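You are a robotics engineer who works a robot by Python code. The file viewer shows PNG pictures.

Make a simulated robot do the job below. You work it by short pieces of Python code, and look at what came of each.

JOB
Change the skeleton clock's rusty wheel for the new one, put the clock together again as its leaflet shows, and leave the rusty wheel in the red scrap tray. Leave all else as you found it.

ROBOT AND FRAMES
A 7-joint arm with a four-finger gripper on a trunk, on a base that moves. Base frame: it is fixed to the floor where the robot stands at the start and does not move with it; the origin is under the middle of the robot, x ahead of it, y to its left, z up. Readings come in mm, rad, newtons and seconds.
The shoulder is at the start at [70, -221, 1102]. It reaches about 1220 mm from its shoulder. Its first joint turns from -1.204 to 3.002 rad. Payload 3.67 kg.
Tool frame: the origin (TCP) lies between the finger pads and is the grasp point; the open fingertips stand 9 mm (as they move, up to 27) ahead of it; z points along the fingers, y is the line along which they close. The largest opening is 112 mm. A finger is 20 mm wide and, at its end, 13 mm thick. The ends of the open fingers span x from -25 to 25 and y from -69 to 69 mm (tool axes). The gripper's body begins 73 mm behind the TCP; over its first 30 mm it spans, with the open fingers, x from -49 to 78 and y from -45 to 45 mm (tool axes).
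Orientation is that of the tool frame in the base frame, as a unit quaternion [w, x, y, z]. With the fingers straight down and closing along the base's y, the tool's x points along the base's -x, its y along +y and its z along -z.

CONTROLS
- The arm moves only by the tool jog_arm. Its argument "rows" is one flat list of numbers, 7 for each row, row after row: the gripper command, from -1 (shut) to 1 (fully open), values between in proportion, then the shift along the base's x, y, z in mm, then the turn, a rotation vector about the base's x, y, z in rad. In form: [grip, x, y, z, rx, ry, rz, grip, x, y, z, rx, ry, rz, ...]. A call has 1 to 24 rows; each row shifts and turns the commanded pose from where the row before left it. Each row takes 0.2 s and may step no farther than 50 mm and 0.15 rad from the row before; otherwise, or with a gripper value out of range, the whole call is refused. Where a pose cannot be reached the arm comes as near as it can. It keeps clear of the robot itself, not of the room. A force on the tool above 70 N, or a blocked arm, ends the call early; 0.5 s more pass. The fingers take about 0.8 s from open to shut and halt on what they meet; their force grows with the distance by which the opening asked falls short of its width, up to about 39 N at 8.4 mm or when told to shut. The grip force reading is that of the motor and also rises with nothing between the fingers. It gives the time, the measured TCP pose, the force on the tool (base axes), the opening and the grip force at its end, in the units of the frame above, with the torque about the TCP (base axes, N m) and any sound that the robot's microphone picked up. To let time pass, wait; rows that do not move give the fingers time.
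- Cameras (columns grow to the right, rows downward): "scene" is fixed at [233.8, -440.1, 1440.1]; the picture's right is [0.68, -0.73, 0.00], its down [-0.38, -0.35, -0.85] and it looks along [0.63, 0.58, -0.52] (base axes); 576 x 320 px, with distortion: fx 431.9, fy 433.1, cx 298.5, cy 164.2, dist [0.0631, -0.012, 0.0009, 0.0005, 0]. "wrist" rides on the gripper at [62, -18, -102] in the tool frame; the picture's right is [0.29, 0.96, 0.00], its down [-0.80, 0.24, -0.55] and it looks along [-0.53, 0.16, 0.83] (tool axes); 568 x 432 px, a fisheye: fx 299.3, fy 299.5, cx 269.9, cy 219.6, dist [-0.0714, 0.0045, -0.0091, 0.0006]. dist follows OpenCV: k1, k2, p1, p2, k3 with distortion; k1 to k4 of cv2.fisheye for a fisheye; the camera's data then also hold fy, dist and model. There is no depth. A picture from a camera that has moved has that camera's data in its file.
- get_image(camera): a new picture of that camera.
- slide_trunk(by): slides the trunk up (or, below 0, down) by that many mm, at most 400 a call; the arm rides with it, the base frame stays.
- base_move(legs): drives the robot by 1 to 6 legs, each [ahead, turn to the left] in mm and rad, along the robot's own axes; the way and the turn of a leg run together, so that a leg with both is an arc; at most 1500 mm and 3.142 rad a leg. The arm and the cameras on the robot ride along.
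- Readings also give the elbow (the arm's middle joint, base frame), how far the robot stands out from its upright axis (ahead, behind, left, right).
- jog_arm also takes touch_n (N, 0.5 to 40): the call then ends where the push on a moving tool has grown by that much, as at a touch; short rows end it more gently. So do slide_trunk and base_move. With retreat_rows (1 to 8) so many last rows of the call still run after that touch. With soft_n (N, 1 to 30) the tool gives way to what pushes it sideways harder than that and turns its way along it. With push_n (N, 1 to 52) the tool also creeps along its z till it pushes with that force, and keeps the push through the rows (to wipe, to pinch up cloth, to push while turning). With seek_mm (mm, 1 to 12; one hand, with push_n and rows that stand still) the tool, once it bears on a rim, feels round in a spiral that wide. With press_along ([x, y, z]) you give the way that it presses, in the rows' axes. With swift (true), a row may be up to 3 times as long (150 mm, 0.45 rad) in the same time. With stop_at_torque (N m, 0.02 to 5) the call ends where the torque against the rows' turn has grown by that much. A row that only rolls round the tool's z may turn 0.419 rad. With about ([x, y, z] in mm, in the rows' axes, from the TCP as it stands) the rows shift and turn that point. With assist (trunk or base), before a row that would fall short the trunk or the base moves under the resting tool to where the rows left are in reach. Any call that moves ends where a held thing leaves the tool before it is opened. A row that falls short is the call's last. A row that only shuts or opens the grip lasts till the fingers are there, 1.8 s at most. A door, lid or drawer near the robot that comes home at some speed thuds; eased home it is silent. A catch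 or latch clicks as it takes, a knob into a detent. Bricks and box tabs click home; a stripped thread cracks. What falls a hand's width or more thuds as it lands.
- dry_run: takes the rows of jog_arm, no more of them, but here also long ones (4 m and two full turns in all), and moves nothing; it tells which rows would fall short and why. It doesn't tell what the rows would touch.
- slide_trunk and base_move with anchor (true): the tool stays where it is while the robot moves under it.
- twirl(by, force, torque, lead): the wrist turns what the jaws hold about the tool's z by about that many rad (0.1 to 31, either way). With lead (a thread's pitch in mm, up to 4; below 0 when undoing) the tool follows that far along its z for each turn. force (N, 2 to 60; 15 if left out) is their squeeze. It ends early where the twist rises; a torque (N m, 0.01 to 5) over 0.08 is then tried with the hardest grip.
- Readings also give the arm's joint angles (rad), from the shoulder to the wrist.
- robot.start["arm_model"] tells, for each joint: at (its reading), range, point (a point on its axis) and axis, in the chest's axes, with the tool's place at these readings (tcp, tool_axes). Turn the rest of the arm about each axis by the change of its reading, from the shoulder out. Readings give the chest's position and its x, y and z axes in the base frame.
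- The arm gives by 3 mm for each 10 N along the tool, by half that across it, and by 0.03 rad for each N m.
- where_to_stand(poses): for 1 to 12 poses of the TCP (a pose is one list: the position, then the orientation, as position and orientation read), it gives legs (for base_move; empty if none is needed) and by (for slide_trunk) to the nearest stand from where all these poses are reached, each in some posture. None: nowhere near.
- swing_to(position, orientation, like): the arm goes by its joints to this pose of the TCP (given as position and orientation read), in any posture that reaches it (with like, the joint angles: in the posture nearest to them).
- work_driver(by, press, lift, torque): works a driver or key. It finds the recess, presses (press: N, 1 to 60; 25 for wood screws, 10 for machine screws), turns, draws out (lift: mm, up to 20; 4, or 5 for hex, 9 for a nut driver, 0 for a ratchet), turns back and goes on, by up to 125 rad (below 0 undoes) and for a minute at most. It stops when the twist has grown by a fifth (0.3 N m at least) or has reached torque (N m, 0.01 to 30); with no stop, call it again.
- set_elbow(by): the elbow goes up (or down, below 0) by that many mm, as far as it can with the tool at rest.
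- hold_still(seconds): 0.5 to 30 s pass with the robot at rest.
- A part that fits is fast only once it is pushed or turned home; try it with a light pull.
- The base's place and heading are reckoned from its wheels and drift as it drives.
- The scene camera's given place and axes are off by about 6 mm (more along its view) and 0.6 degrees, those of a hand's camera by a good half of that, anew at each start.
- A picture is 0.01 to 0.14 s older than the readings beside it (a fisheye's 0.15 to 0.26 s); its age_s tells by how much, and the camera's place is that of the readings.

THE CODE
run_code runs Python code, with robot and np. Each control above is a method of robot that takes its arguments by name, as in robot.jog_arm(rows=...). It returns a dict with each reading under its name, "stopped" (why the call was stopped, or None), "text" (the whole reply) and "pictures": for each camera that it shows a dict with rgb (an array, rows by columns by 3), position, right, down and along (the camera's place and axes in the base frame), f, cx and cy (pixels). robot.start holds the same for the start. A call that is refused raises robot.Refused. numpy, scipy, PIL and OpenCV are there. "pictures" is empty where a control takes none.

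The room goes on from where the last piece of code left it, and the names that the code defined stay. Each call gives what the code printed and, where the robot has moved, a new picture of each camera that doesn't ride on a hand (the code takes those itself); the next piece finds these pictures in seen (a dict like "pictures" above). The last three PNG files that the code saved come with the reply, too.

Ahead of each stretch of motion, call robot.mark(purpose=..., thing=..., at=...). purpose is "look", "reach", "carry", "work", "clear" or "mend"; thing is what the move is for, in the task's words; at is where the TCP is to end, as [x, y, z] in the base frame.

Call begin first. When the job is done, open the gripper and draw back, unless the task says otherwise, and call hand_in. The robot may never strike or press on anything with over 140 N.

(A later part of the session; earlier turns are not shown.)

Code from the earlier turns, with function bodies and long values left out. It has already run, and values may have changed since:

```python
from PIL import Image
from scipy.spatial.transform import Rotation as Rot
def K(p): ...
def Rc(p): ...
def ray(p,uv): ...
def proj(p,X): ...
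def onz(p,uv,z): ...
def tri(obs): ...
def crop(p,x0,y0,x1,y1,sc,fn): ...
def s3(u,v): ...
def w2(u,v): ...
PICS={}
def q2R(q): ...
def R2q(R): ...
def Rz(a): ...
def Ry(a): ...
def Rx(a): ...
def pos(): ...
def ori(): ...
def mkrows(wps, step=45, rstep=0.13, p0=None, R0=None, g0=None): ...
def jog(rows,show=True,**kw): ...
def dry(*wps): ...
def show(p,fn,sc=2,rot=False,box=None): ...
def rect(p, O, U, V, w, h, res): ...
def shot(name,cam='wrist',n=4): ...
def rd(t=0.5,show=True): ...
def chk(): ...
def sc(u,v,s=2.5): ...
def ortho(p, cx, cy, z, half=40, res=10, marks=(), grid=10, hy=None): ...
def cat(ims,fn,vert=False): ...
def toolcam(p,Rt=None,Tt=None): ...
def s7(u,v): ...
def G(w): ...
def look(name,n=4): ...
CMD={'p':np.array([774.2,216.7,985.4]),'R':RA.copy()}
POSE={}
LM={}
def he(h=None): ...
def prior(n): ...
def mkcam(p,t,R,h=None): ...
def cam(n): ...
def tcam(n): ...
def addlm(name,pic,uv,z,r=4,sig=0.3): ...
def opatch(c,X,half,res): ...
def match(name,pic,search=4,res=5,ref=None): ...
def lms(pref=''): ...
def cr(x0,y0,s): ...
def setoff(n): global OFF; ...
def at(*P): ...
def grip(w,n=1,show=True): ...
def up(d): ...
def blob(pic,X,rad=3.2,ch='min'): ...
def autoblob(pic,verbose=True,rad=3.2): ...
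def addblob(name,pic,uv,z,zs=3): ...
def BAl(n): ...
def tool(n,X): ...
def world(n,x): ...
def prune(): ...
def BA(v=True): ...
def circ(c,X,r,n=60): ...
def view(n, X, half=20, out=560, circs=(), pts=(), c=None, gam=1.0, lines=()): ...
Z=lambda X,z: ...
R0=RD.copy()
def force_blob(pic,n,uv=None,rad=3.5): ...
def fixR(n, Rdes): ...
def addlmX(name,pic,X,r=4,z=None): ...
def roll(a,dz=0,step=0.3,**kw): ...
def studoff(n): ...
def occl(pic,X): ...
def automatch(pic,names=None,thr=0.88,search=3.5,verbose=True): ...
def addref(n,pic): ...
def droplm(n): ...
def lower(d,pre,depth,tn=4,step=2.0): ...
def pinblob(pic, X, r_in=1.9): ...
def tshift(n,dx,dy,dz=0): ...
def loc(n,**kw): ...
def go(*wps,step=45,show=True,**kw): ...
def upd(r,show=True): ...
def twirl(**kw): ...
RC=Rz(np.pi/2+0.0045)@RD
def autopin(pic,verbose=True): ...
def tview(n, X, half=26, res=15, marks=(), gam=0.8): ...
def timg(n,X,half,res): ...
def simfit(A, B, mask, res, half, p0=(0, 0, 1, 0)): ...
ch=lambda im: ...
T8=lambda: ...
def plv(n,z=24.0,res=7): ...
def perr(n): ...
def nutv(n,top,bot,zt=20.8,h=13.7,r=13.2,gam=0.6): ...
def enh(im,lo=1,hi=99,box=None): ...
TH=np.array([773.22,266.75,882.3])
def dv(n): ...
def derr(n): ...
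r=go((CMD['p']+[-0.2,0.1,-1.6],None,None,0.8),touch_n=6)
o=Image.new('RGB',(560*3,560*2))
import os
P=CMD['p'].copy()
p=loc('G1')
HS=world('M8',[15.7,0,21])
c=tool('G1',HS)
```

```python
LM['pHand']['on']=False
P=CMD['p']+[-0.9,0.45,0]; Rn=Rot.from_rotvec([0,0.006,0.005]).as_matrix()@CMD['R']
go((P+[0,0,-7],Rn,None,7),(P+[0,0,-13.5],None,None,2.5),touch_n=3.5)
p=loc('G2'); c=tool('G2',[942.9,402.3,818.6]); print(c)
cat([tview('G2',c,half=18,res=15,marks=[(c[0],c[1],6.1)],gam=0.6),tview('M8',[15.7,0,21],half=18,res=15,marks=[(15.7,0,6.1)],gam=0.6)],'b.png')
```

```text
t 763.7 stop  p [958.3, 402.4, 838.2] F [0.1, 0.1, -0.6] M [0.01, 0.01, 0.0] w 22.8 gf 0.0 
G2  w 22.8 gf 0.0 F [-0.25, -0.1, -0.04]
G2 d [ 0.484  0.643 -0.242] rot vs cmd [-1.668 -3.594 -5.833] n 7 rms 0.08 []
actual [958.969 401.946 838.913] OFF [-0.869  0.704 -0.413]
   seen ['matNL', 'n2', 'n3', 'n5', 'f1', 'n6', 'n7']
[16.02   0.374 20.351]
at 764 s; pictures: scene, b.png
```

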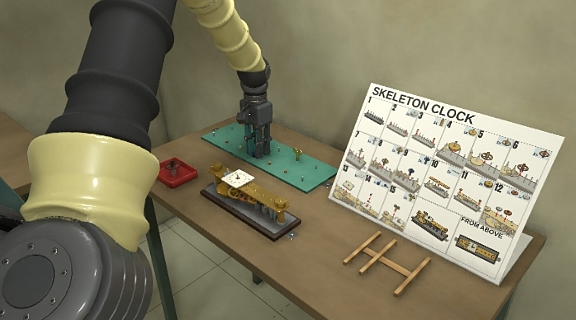

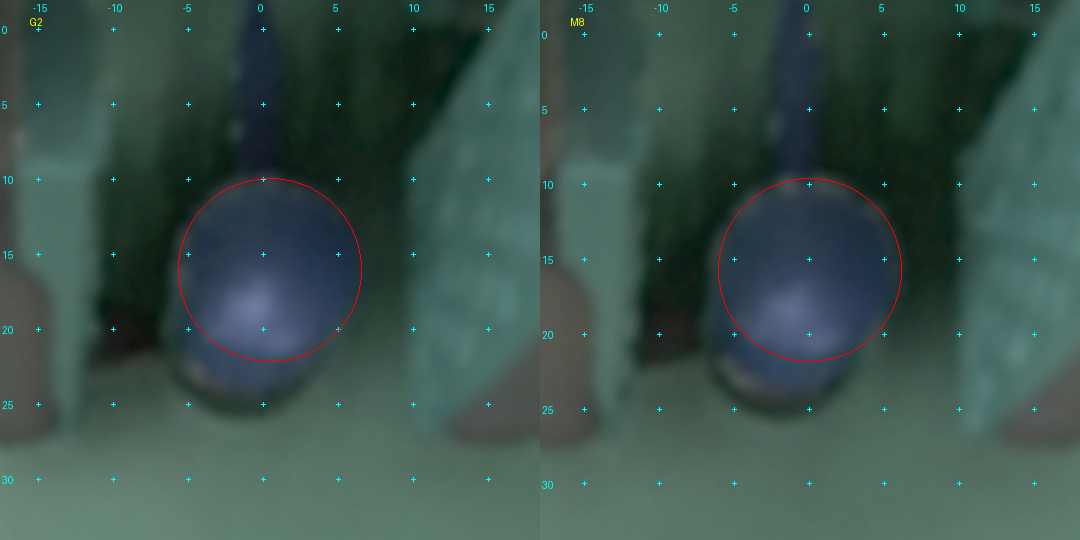

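```python
grip(6.5)
robot.mark(purpose='carry',thing='hour and minute hands',at=[789.2,266.75,904.4])
P=CMD['p'].copy()
go((P+[0,0,6],None,None,6),(P+[0,0,24],None,None,12))
p=loc('G3')
cat([tview(n,[15.7,0,21],half=20,res=14,marks=[(15.7,0,6.1)],gam=0.6) for n in ['M5','G3']],'b.png'); show(p,'a.png',sc=4,box=(170,70,370,250))
```

```text
t 764.8 stop  p [958.5, 402.5, 838.4] F [-0.2, -0.3, 1.0] M [0.0, 0.02, 0.0] w 12.0 gf 18.6 
t 765.8 stop  p [957.0, 401.5, 862.4] F [-0.7, -0.5, 0.1] M [0.01, -0.04, -0.03] w 12.0 gf 19.4 
G3  w 12.0 gf 19.3 F [-0.27, -0.26, -0.53]
G3 d [0.85  0.068 0.516] rot vs cmd [-1.536 -3.629 -5.758] n 8 rms 0.12 []
actual [958.712 401.997 862.648] OFF [-0.612  0.653 -0.148]
   seen ['matNL', 'matFL', 'n2', 'n3', 'n5', 'f1', 'n6', 'n7']
at 766 s; pictures: scene, b.png, a.png
```

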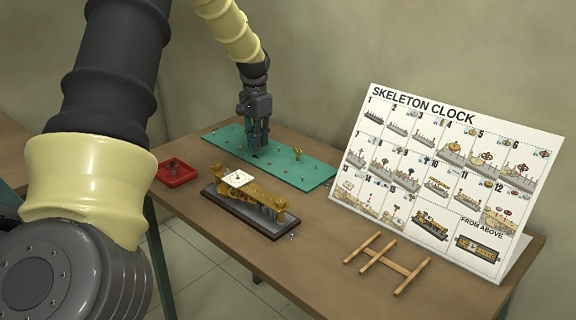

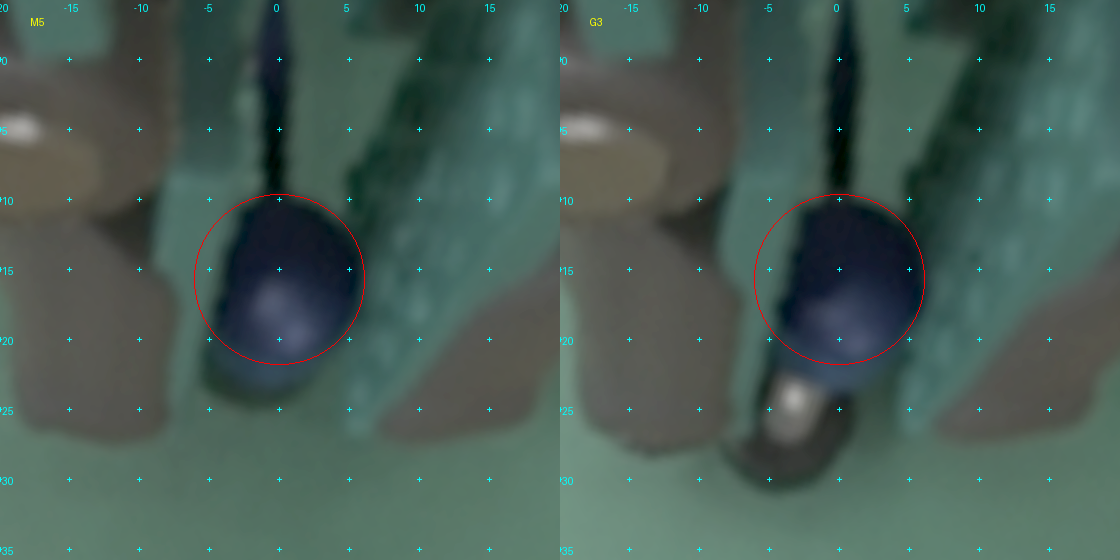

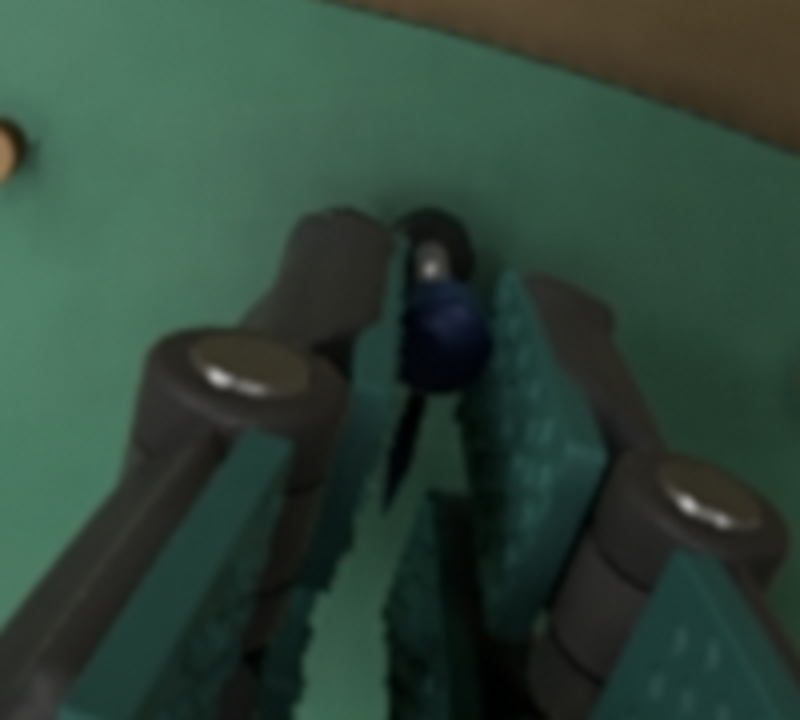

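```python
print(LM['n3']['X'],LM['n2']['X'],LM['n5']['X'],LM['n6c']['X'])
MB=[15.9,0.1,27.2]; N3=np.array([942.6,338.9,815.7])
robot.mark(purpose='carry',thing='minute hand',at=[958.5,338.8,839])
d=N3+[0,0,7]-world('G3',MB); print(d); P=CMD['p'].copy()
go((P+[d[0],0.8*d[1],-3],None,None,28),(P+d,None,None,9))
p=loc('G4'); print(N3-world('G4',MB))
show(p,'a.png',sc=2)
cat([view('G4',[942.9,402.3,809],half=22,out=560,gam=0.5,circs=[([942.9,402.3,806],6),([942.9,402.3,809],6)]),view('G4',N3,half=16,out=560,gam=0.6,pts=[N3],circs=[([942.6,338.9,811.7],5)])],'b.png')
```

```text
[942.363 338.79  815.693] [942.711 275.816 815.81 ] [941.374 464.395 815.985] [941.047 528.232 811.593]
[ -0.148 -63.168 -12.785]
t 767.6 stop  p [958.5, 339.2, 847.8] F [0.5, 1.0, -0.4] M [-0.01, 0.04, -0.01] w 12.0 gf 19.7 
G4  w 12.0 gf 19.5 F [-0.46, 0.05, -0.33]
G4 d [0.161 0.508 0.61 ] rot vs cmd [-1.693 -3.845 -5.935] n 9 rms 0.10 []
actual [958.833 339.671 848.645] OFF [-0.881 -0.189  1.07 ]
   seen ['matFR', 'tabM0', 'n2', 'n5', 'f5', 'n1', 'f1', 'n6', 'n7']
[-0.274 -0.84  -5.779]
at 768 s; pictures: scene, a.png, b.png
```

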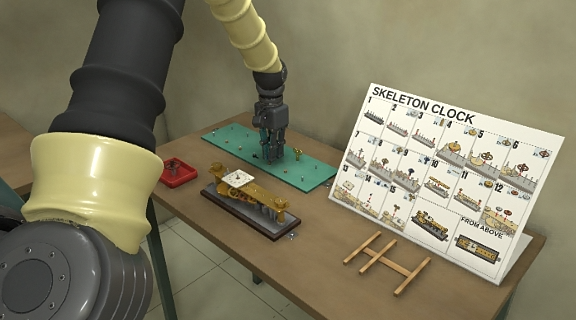

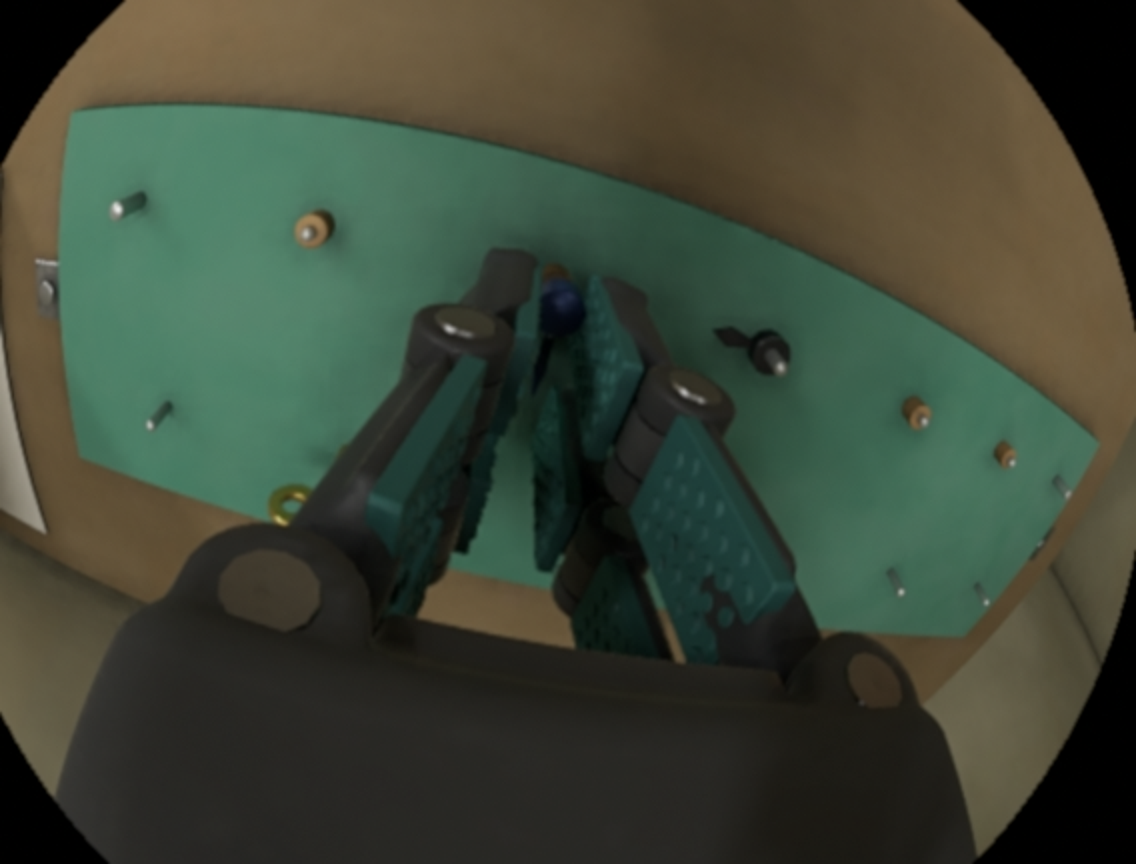

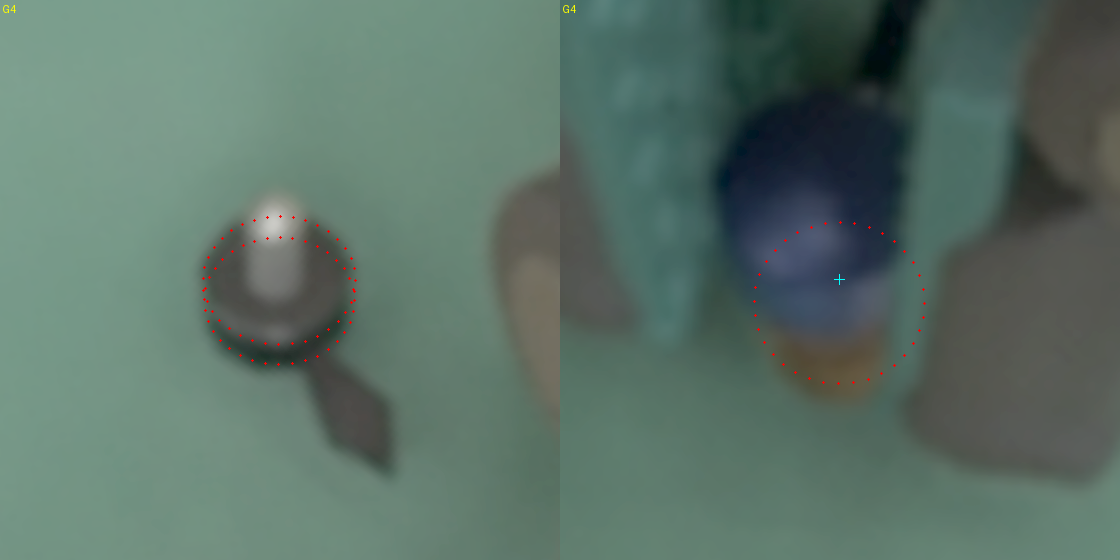

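```python
P=CMD['p']+[-0.3,-0.7,0]
r=go((P+[0,0,-3.5],None,None,4),(P+[0,0,-12.5],None,None,1.4),touch_n=3.5)
p=loc('G5'); print(N3-world('G5',MB))
cat([tview(n,[15.7,0,21],half=20,res=14,marks=[(15.7,0,6.1)],gam=0.6) for n in ['G4','G5']],'b.png')
```

```text
t 770.3 stop stopped in row 8: the force on the tool changed by as much as was aske p [960.0, 338.7, 840.0] F [0.7, 0.6, 2.1] M [0.03, -0.02, -0.02] w 12.0 gf 19.1 
G5  w 12.0 gf 19.6 F [1.45, 0.91, 1.08]
G5 d [0.756 0.181 0.047] rot vs cmd [-1.107  0.226  0.68 ] n 9 rms 0.10 []
actual [959.399 338.468 840.615] OFF [ 0.601  0.232 -0.615]
   seen ['matFR', 'tabM0', 'n2', 'n5', 'f5', 'n1', 'f1', 'n6', 'n7']
[-0.838  0.341  2.25 ]
at 771 s; pictures: scene, b.png
```

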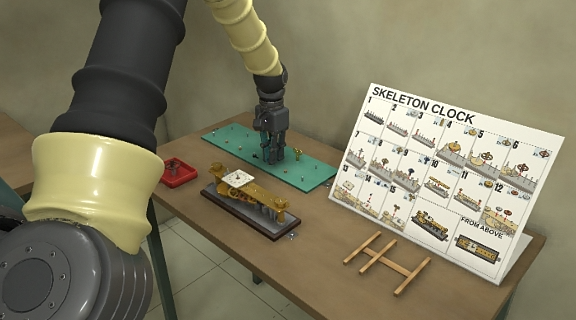

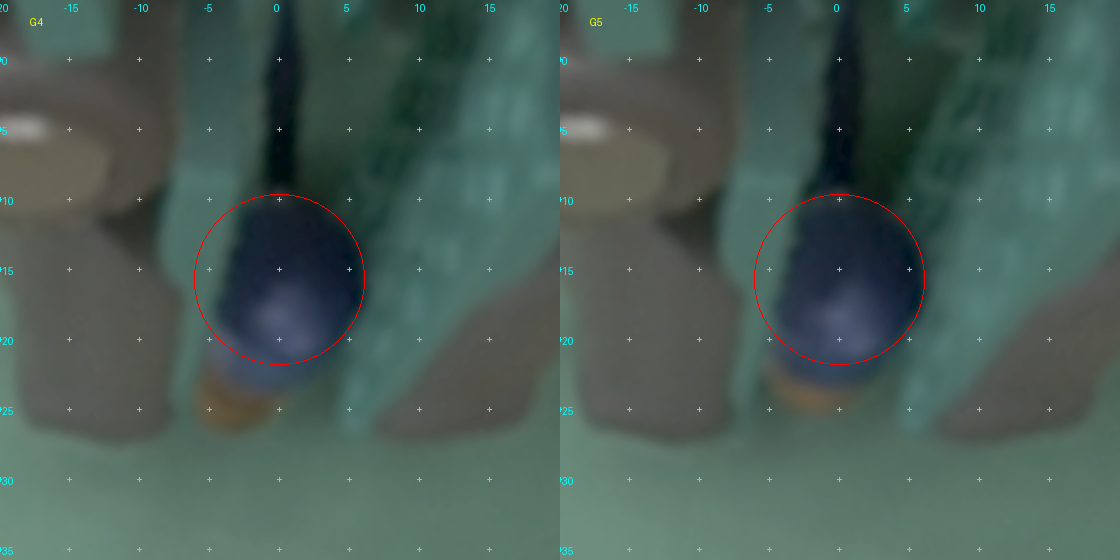

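```python
P=CMD['p']+[0,0.2,0]
r=go((P+[0,0,-2.6],None,None,0.9),touch_n=4)
p=loc('G6'); print(N3-world('G6',MB))
cat([tview(n,[15.7,0,21],half=12,res=22,gam=0.6) for n in ['G5','G6']],'b.png')
```

```text
t 772.0 stop stopped in row 3: the force on the tool changed by as much as was aske p [958.8, 338.1, 839.5] F [3.0, 2.9, 1.1] M [0.04, 0.01, -0.04] w 12.0 gf 19.1 
G6  w 12.0 gf 19.6 F [2.08, 2.83, 1.48]
G6 d [0.432 0.255 0.139] rot vs cmd [-0.475  0.577  0.158] n 9 rms 0.07 []
actual [959.137 338.317 840.783] OFF [-0.337 -0.217 -1.283]
   seen ['matFR', 'tabM0', 'n2', 'n5', 'f5', 'n1', 'f1', 'n6', 'n7']
[-0.568  0.467  2.076]
at 772 s; pictures: scene, b.png
```

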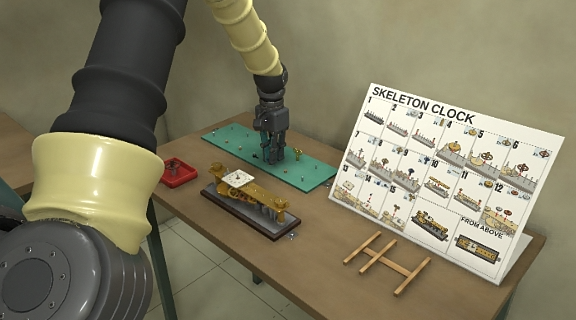

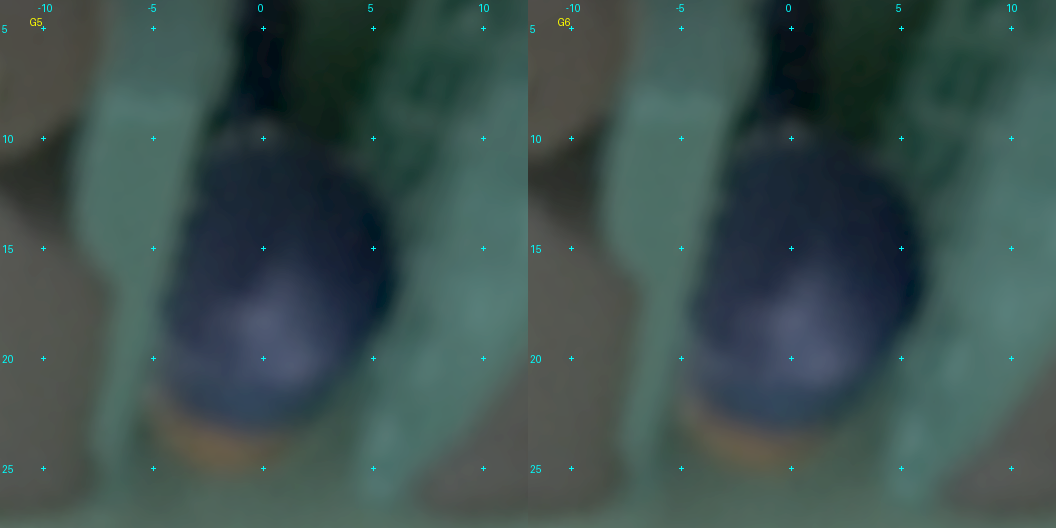

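```python
robot.mark(purpose='clear',thing='minute hand',at=[959,338.8,862])
go((CMD['p']+[0.4,0.5,0.3],None,G(22)),(CMD['p']+[0.4,0.5,0.3],None,G(22)))
p=loc('G7')
LM['n3']['on']=False
P=CMD['p'].copy()
go((P+[0,0,6],None,None,6),(P+[0,0,24],None,None,18))
robot.mark(purpose='reach',thing='hour hand',at=[942.6,422.8,837])
go((np.array([944,415,866.]),Rz(1.45)@R0,None,30),(np.array([942.6,422.8,862.]),RC,None,15),(np.array([942.6,422.8,851.]),None,None,11))
p=loc('G8'); show(p,'a.png',sc=2)
c=tool('G8',[942.6,402.3,809.8]); print(c)
cat([tview('G8',[c[0]+6,c[1],c[2]],half=20,res=14,marks=[(c[0],c[1],6.15)],gam=0.6),view('G7',[942.8,338.9,815],half=22,out=560,gam=0.6)],'b.png')
```

```text
t 773.2 stop  p [958.1, 338.4, 839.4] F [0.0, 0.4, 0.2] M [0.01, 0.02, 0.02] w 22.0 gf 0.0 
G7  w 22.0 gf 0.1 F [0.21, -0.36, -0.07]
G7 d [0.088 0.517 0.606] rot vs cmd [-2.453 -2.588  0.206] n 9 rms 0.08 []
actual [958.777 338.5   840.155] OFF [ 0.423  0.1   -0.355]
   seen ['matFR', 'tabM0', 'n2', 'n5', 'f5', 'n1', 'f1', 'n6', 'n7']
t 774.6 stop  p [957.9, 338.1, 864.6] F [0.4, -0.4, -0.6] M [0.0, -0.01, 0.0] w 22.0 gf 0.0 
t 778.0 stop  p [941.9, 423.9, 852.2] F [0.1, -0.3, 0.2] M [-0.02, -0.02, 0.0] w 22.0 gf 0.1 
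G8  w 22.0 gf 0.1 F [-0.04, 0.02, 0.07]
G8 d [ 0.302 -0.435 -0.225] rot vs cmd [ 0.385 -0.546 -0.489] n 4 rms 0.36 [('n5', [0.8, -0.5])]
actual [942.474 423.784 852.068] OFF [ 0.126 -0.984 -1.068]
   seen ['plFL', 'f3', 'f4', 'n5']
[21.5   -0.017 42.259]
at 779 s; pictures: scene, a.png, b.png
```

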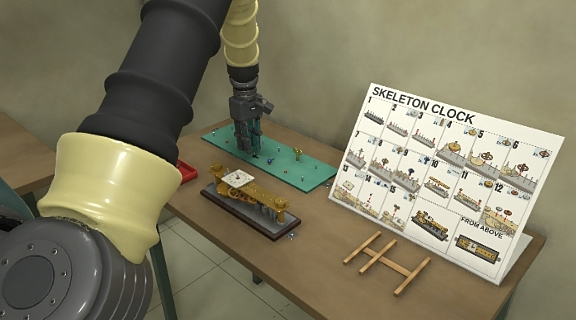

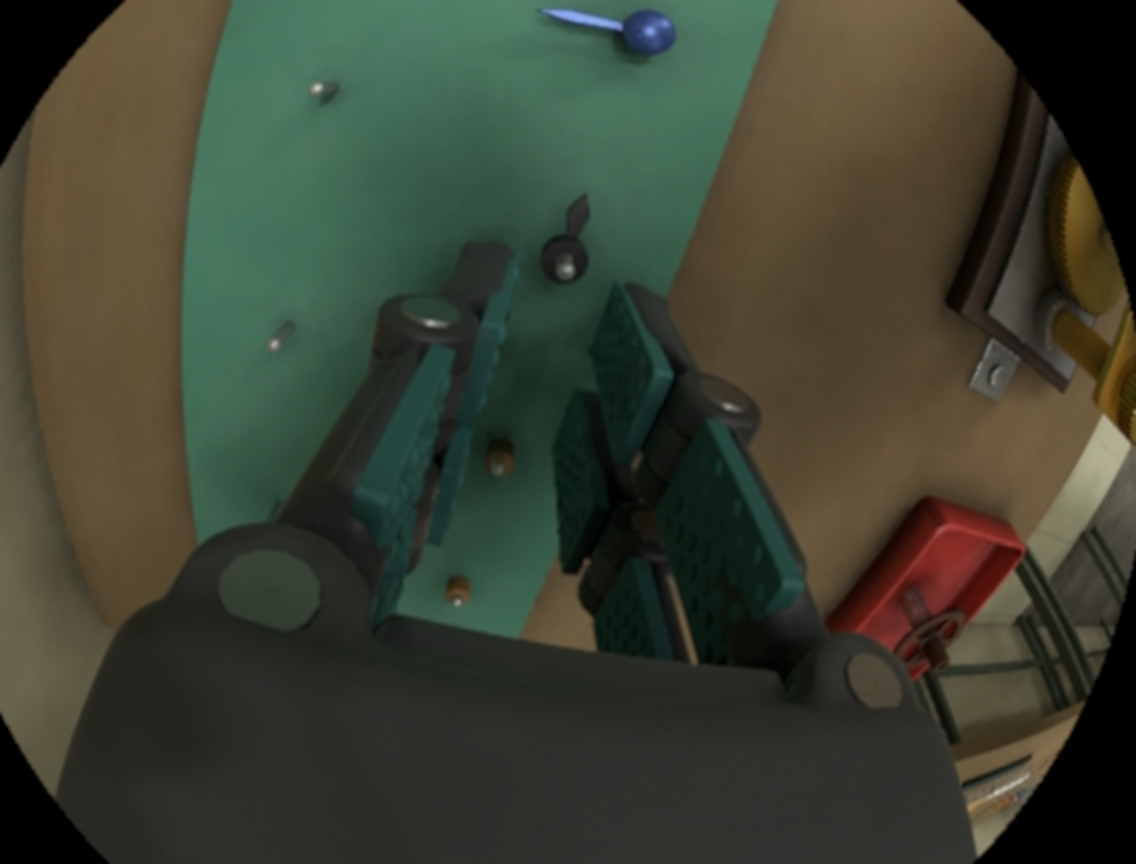

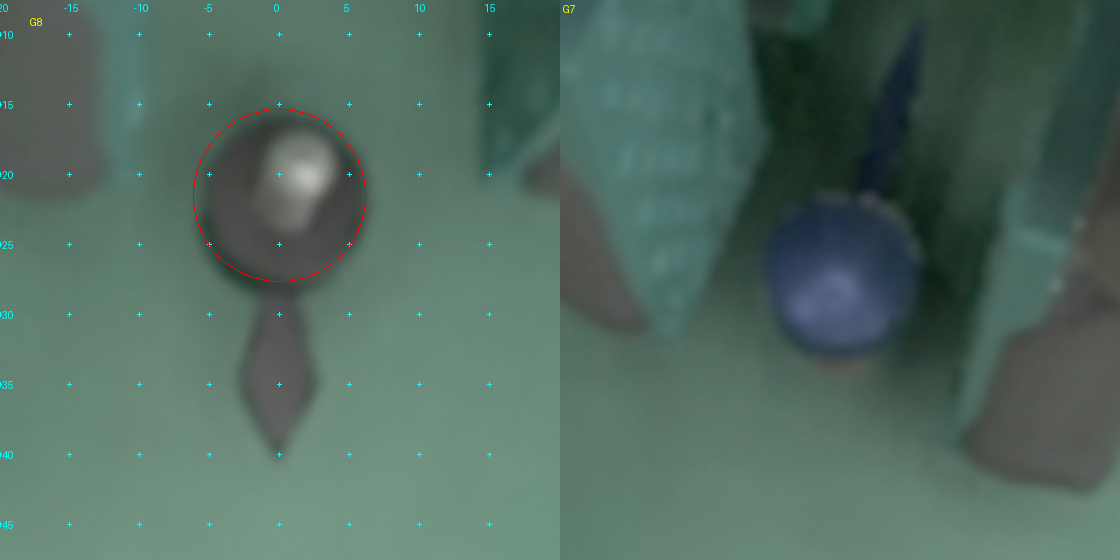

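```python
go((tshift('G8',1.1,0.3,-9),None,None,9),(tshift('G8',1.1,0.3,-15.2),None,None,1.8),touch_n=3)
p=loc('G9'); c=tool('G9',[942.3,402.0,809.8]); print(c)
cat([tview('G9',[c[0]+4,c[1],c[2]],half=20,res=14,marks=[(c[0],c[1],6.15)],gam=0.6)],'b.png')
```

```text
t 780.0 stop  p [941.8, 421.4, 836.9] F [0.6, -0.1, -0.3] M [-0.03, 0.02, 0.01] w 22.0 gf 0.1 
G9  w 22.0 gf 0.1 F [-0.19, -0.11, -0.08]
G9 d [-0.192 -0.278 -0.279] rot vs cmd [-0.148 -0.74  -1.059] n 4 rms 0.16 []
actual [941.744 421.347 836.389] OFF [ 0.561  0.352 -0.589]
   seen ['plFL', 'f3', 'f4', 'n5']
[19.345 -0.47  26.592]
at 781 s; pictures: scene, b.png
```

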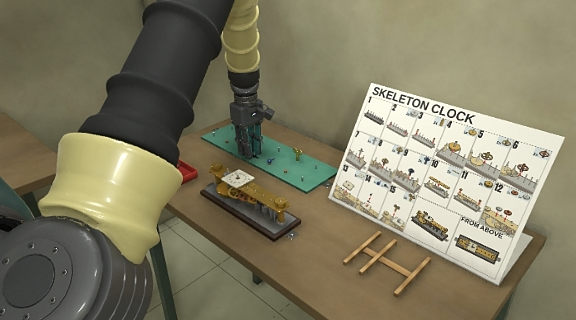

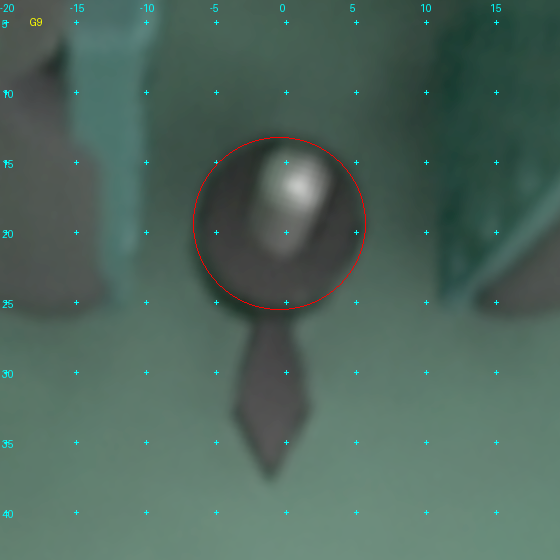

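```python
go((tshift('G9',-0.8,-0.3,0.2),))
grip(6.5)
robot.mark(purpose='carry',thing='hour hand',at=[773.2,287.2,904])
P=CMD['p'].copy()
go((P+[0,0,6],None,None,5),(P+[0,0,22],None,None,11))
p=loc('G10')
cat([tview('G10',[24,0,26.7],half=20,res=14,marks=[(20.3,0,6.15)],gam=0.6)],'b.png')
```

```text
t 780.9 stop  p [942.2, 422.3, 836.1] F [0.3, -0.2, -0.7] M [0.01, -0.01, -0.02] w 22.0 gf 0.1 
t 781.7 stop  p [941.2, 422.5, 836.3] F [-0.8, 0.5, -0.3] M [-0.02, 0.03, 0.01] w 12.0 gf 20.1 
t 783.0 stop  p [941.3, 423.8, 857.3] F [-0.3, -0.5, 0.3] M [0.01, 0.02, 0.01] w 12.0 gf 19.4 
G10  w 12.0 gf 19.8 F [0.19, 0.03, -0.11]
G10 d [ 0.642 -0.582  0.049] rot vs cmd [ 1.519 -0.476 -1.444] n 3 rms 0.07 []
actual [941.425 422.585 858.238] OFF [ 1.177 -0.085 -0.238]
   seen ['plFL', 'f3', 'f4']
at 783 s; pictures: scene, b.png
```

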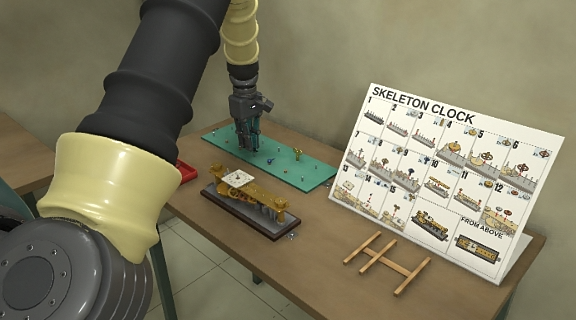

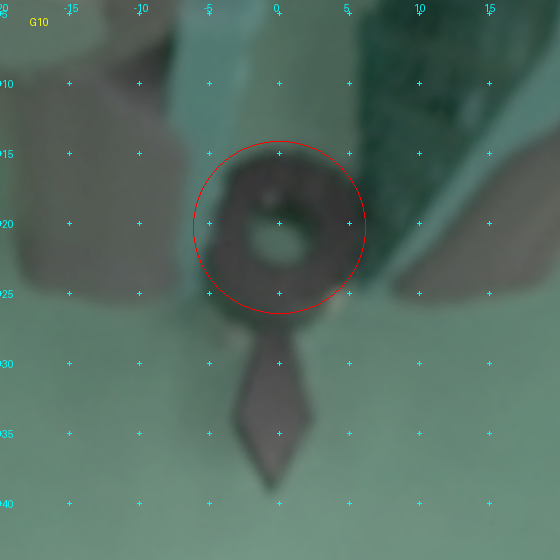

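```python
OB=[20.65,0.1,30.7]
go((np.array([915,402,900.]),None,None,42),(np.array([797,305,928.]),None,None,42),(np.array([773.9,287.4,925.]),None,None,16),(np.array([773.9,287.4,919.5]),None,None,6))
p=loc('G11'); show(p,'a.png',sc=2); d=TH-world('G11',OB); print(d)
cat([tview('G11',[24,0,26.7],half=20,res=14,marks=[(20.65,0.1,6.15),(20.65,0.1,2.3)],gam=0.6),view('G11',TH,half=14,out=560,pts=[TH],lines=[(TH,TH-[0,0,11])],gam=0.7)],'b.png')
```

```text
t 785.8 stop  p [774.1, 288.8, 920.0] F [-0.6, -0.3, 0.0] M [-0.01, 0.0, -0.03] w 12.0 gf 19.7 
G11  w 12.0 gf 20.0 F [-0.15, 0.08, -0.06]
G11 d [-0.185 -0.231 -0.071] rot vs cmd [ 0.87  -0.651 -0.97 ] n 10 rms 0.19 []
actual [774.542 288.883 920.102] OFF [-0.642 -1.483 -0.602]
   seen ['d5', 'd1', 'd2', 'd4', 'f3', 'f4', 'n2', 'n5', 'pin6', 'pin8']
[-1.314 -1.509 -7.084]
at 786 s; pictures: scene, a.png, b.png
```

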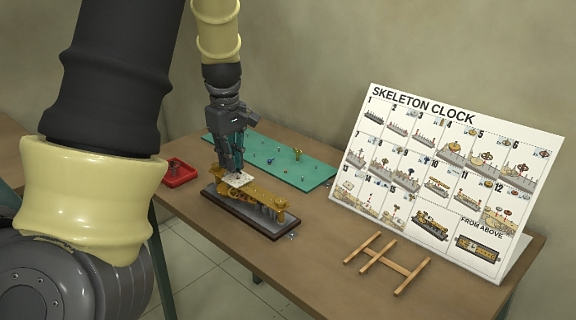

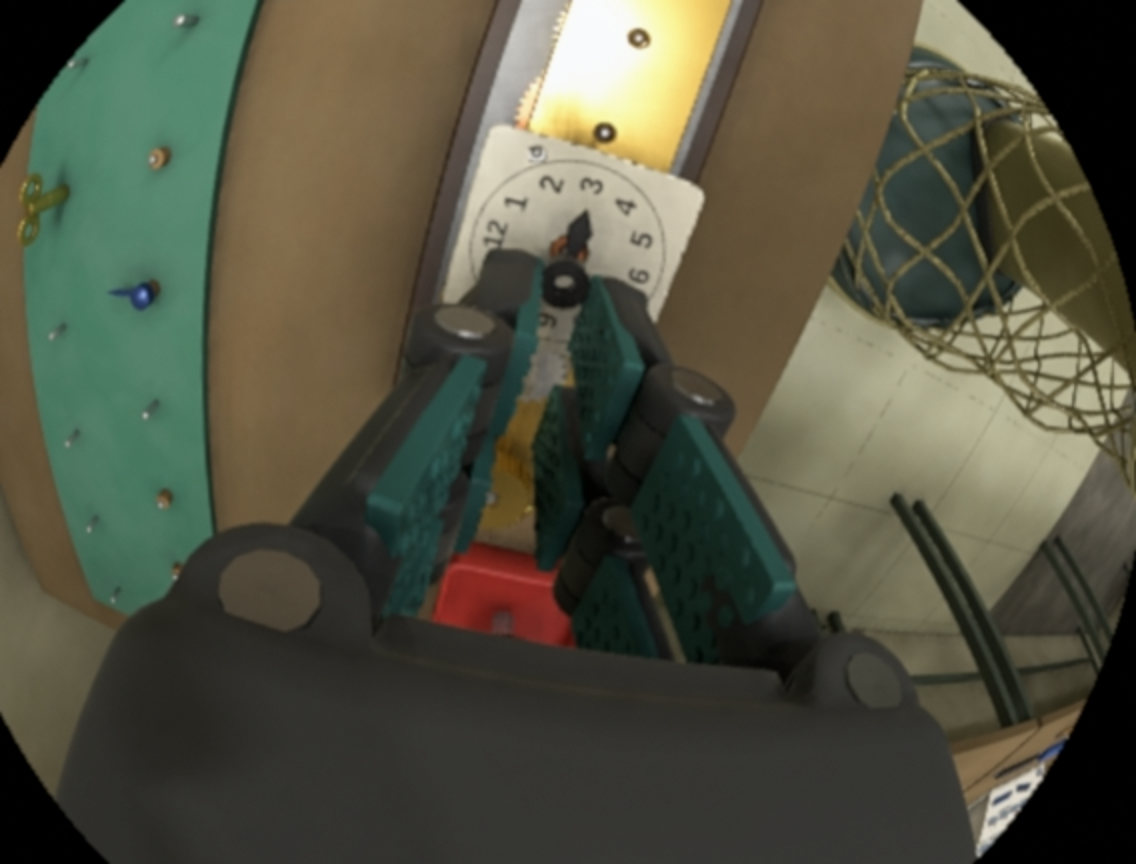

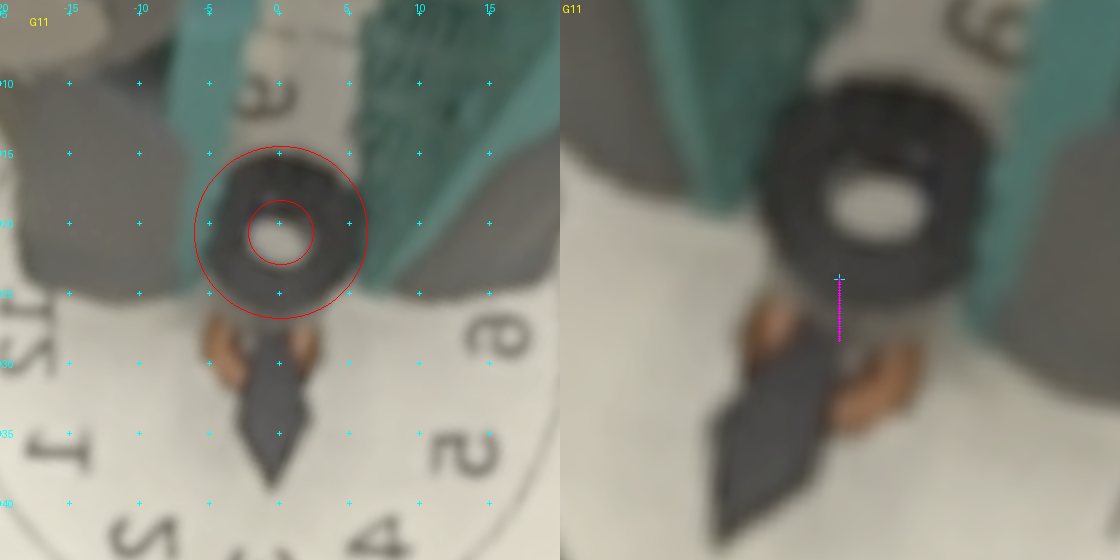

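```python
go((CMD['p']+[-1.1,-1.15,-4.6],None,None,3))
p=loc('G12'); d=TH-world('G12',OB); print(d, tool('G12',[788.55,290.0,873]))
cat([tview('G12',[22,0,26.7],half=12,res=22,marks=[(20.65,0.1,6.15),(20.65,0.1,2.3)],gam=0.6),view('G12',TH,half=12,out=528,pts=[TH],lines=[(TH,TH-[0,0,11])],gam=0.7)],'b.png')
```

```text
t 787.1 stop  p [772.2, 287.4, 915.5] F [-0.2, 0.4, -0.4] M [-0.02, 0.01, 0.0] w 12.0 gf 19.6 
G12  w 12.0 gf 19.9 F [0.02, -0.09, 0.07]
G12 d [ 0.701 -0.369 -0.639] rot vs cmd [ 1.651  0.13  -1.551] n 10 rms 0.15 []
actual [773.136 287.167 915.495] OFF [-0.336 -0.917 -0.595]
   seen ['d5', 'd1', 'd2', 'd4', 'f3', 'f4', 'n2', 'n5', 'pin6', 'pin8']
[ 0.127  0.182 -2.461] [ -2.717 -15.427  42.497]
at 788 s; pictures: scene, b.png
```

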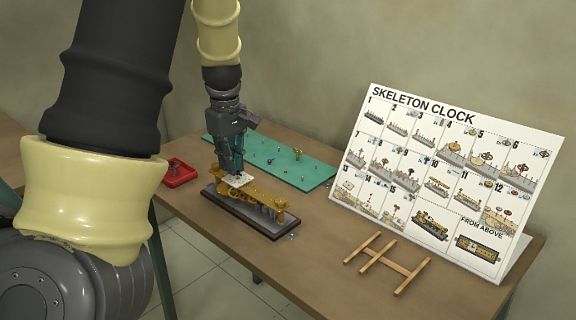

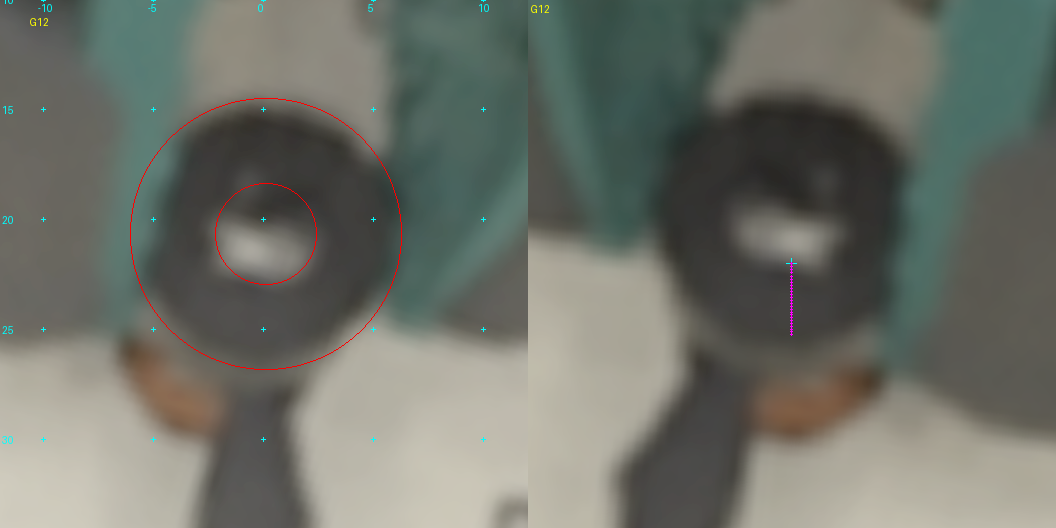

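```python
P=CMD['p']+[0.05,0.1,0]
r=go((P+[0,0,-6],None,None,1.2),(P+[0,0,-14],None,None,1.6),touch_n=4)
p=loc('G13'); print(TH-world('G13',OB), r['text'][-200:])
cat([tview(n,[22,0,26.7],half=16,res=17,marks=[(20.65,0.1,6.15)],gam=0.6) for n in ['G12','G13']],'b.png')
```

```text
t 790.4 stop stopped in row 11: the force on the tool changed by as much as was ask p [772.3, 287.0, 902.0] F [3.4, 3.1, -3.7] M [0.15, -0.05, 0.06] w 12.0 gf 19.7 snap
G13  w 12.0 gf 19.6 F [3.85, 1.59, -1.8]
G13 d [-0.   -0.13  0.45] rot vs cmd [ 2.643 -4.277  0.617] n 10 rms 0.13 []
actual [772.928 287.043 903.344] OFF [-0.628 -0.043 -1.344]
   seen ['d3', 'd5', 'd1', 'd2', 'd4', 'f3', 'f4', 'n2', 'pin6', 'pin8']
[0.131 0.189 9.768] .8157, 0.0002], [0.0006, 0.0002, 1.0]]
heard: snap
stopped in row 11: the force on the tool changed by as much as was asked; the commanded pose now lies on the row's line, as far along as the tool got
at 791 s; pictures: scene, b.png
```

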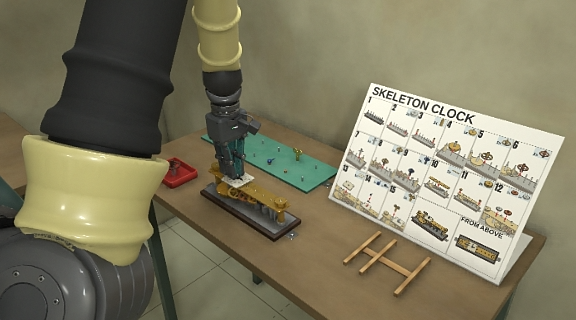

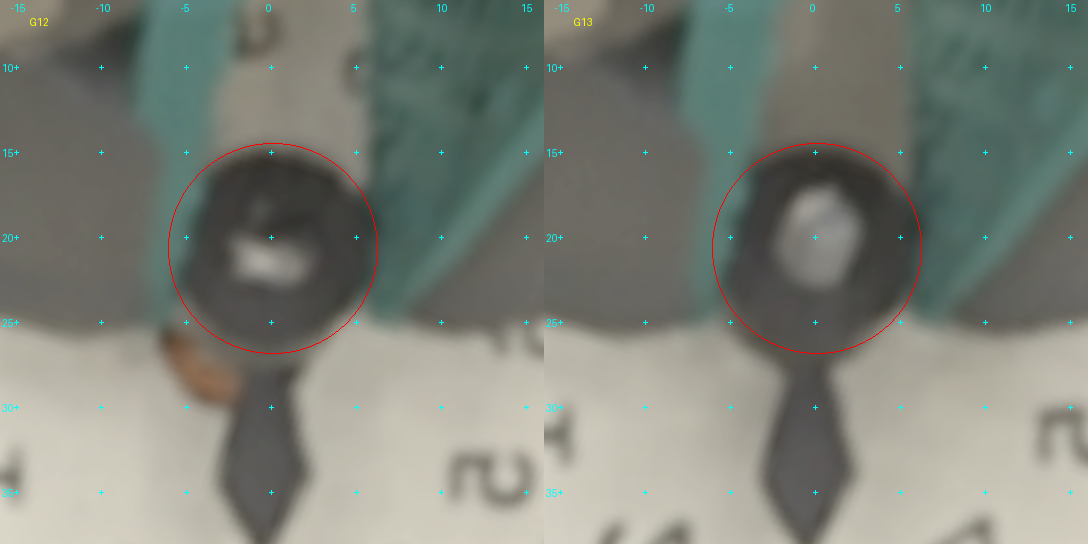

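```python
robot.mark(purpose='work',thing='hour hand',at=[773.2,287.3,903.3])
P=CMD['p']+[0.55,0.25,0]
r=go((P+[0,0,-0.6],),(P+[0,0,-2.2],None,None,0.8),touch_n=7); r=rd(0.5); print(r.get('mean force'))
P=CMD['p'].copy()
r=go((P+[0,0,2.0],None,None,1.0)); r=rd(0.5); print(r.get('mean force'),CMD['p'])
```

```text
t 791.9 stop  p [772.2, 287.1, 901.9] F [3.8, -0.1, 2.8] M [-0.09, -0.11, 0.07] w 12.0 gf 19.3 
t 792.5 stop  p [772.2, 287.1, 901.9] F [3.2, -0.5, 4.1] M [-0.09, -0.08, 0.06] w 12.0 gf 19.8 
[4.27, -0.06, 3.62]
t 793.0 stop  p [772.2, 287.1, 902.0] F [3.9, 0.6, -1.2] M [0.04, -0.09, 0.1] w 12.0 gf 19.1 
t 793.5 stop  p [772.2, 287.1, 902.0] F [3.9, 0.0, -1.7] M [0.03, -0.09, 0.11] w 12.0 gf 19.6 
[4.01, 0.38, -2.02] [772.85 287.25 901.8 ]
at 794 s; pictures: scene
```

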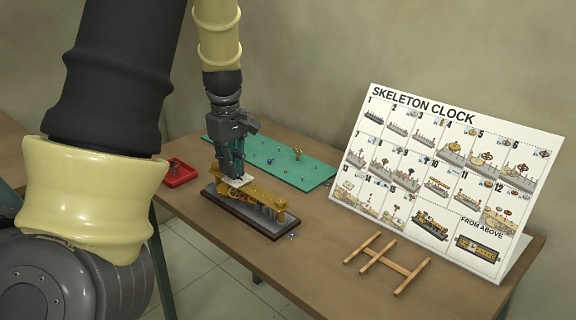

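```python
robot.mark(purpose='clear',thing='hour hand',at=[773.2,287.3,922])
go((CMD['p']+[0.3,0,0.3],None,G(21)),(CMD['p']+[0.3,0,0.3],None,G(21)))
P=CMD['p'].copy()
go((P+[0,0,7],None,None,7),(P+[0,0,20],None,None,13))
p=loc('G14')
robot.mark(purpose='reach',thing='minute hand',at=[958.6,338.8,843])
go((np.array([800,294,924.]),Rz(1.35)@R0,None,35),(np.array([938,333,897.]),Rz(0.12)@R0,None,45),(np.array([958.2,339.0,872.]),Rot.from_rotvec([0,0.005,0.004]).as_matrix()@R0,None,22),(np.array([958.2,339.0,854.]),None,None,10))
p=loc('G15'); show(p,'a.png',sc=2)
c=tool('G15',[942.9,338.7,818.3]); print(c)
cat([ortho(cam('G14'),773.2,262,876.6,half=20,res=14,grid=5,marks=[(773.22,266.75,6.15)]),tview('G15',c,half=20,res=14,marks=[(c[0],c[1],6.15)],gam=0.6),tview('G7',tool('G7',[942.9,338.7,818.3]),half=20,res=14,marks=[(*tool('G7',[942.9,338.7,818.3])[:2],6.15)],gam=0.6)],'b.png')
```

```text
t 794.7 stop  p [772.4, 288.3, 903.5] F [0.4, 0.0, 0.5] M [-0.03, -0.01, 0.02] w 21.1 gf 0.1 
t 795.6 stop  p [772.8, 287.9, 925.7] F [0.1, 0.0, 0.1] M [0.03, -0.02, 0.0] w 21.1 gf 0.2 
G14  w 21.1 gf 0.0 F [-0.12, -0.06, 0.27]
G14 d [-0.361 -0.392 -0.171] rot vs cmd [ 1.664 -4.49   1.372] n 12 rms 0.13 []
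actual [772.838 287.438 925.749] OFF [ 0.312 -0.188 -3.649]
   seen ['d3', 'd5', 'd8', 'd1', 'd2', 'd4', 'f3', 'f4', 'n2', 'n5', 'pin6', 'pin8']
t 799.7 stop  p [956.6, 339.1, 857.6] F [-0.7, 1.1, 1.1] M [0.0, 0.0, 0.0] w 21.1 gf 0.0 
G15  w 21.1 gf 0.0 F [0.65, -0.15, -0.23]
G15 d [ 0.701  0.103 -0.356] rot vs cmd [-1.765  0.146  0.326] n 9 rms 0.09 []
actual [957.473 339.932 856.994] OFF [ 0.727 -0.932 -2.994]
   seen ['matFR', 'tabM0', 'n2', 'n5', 'f5', 'n1', 'f1', 'n6', 'n7']
[14.378 -1.101 38.771]
at 800 s; pictures: scene, a.png, b.png
```

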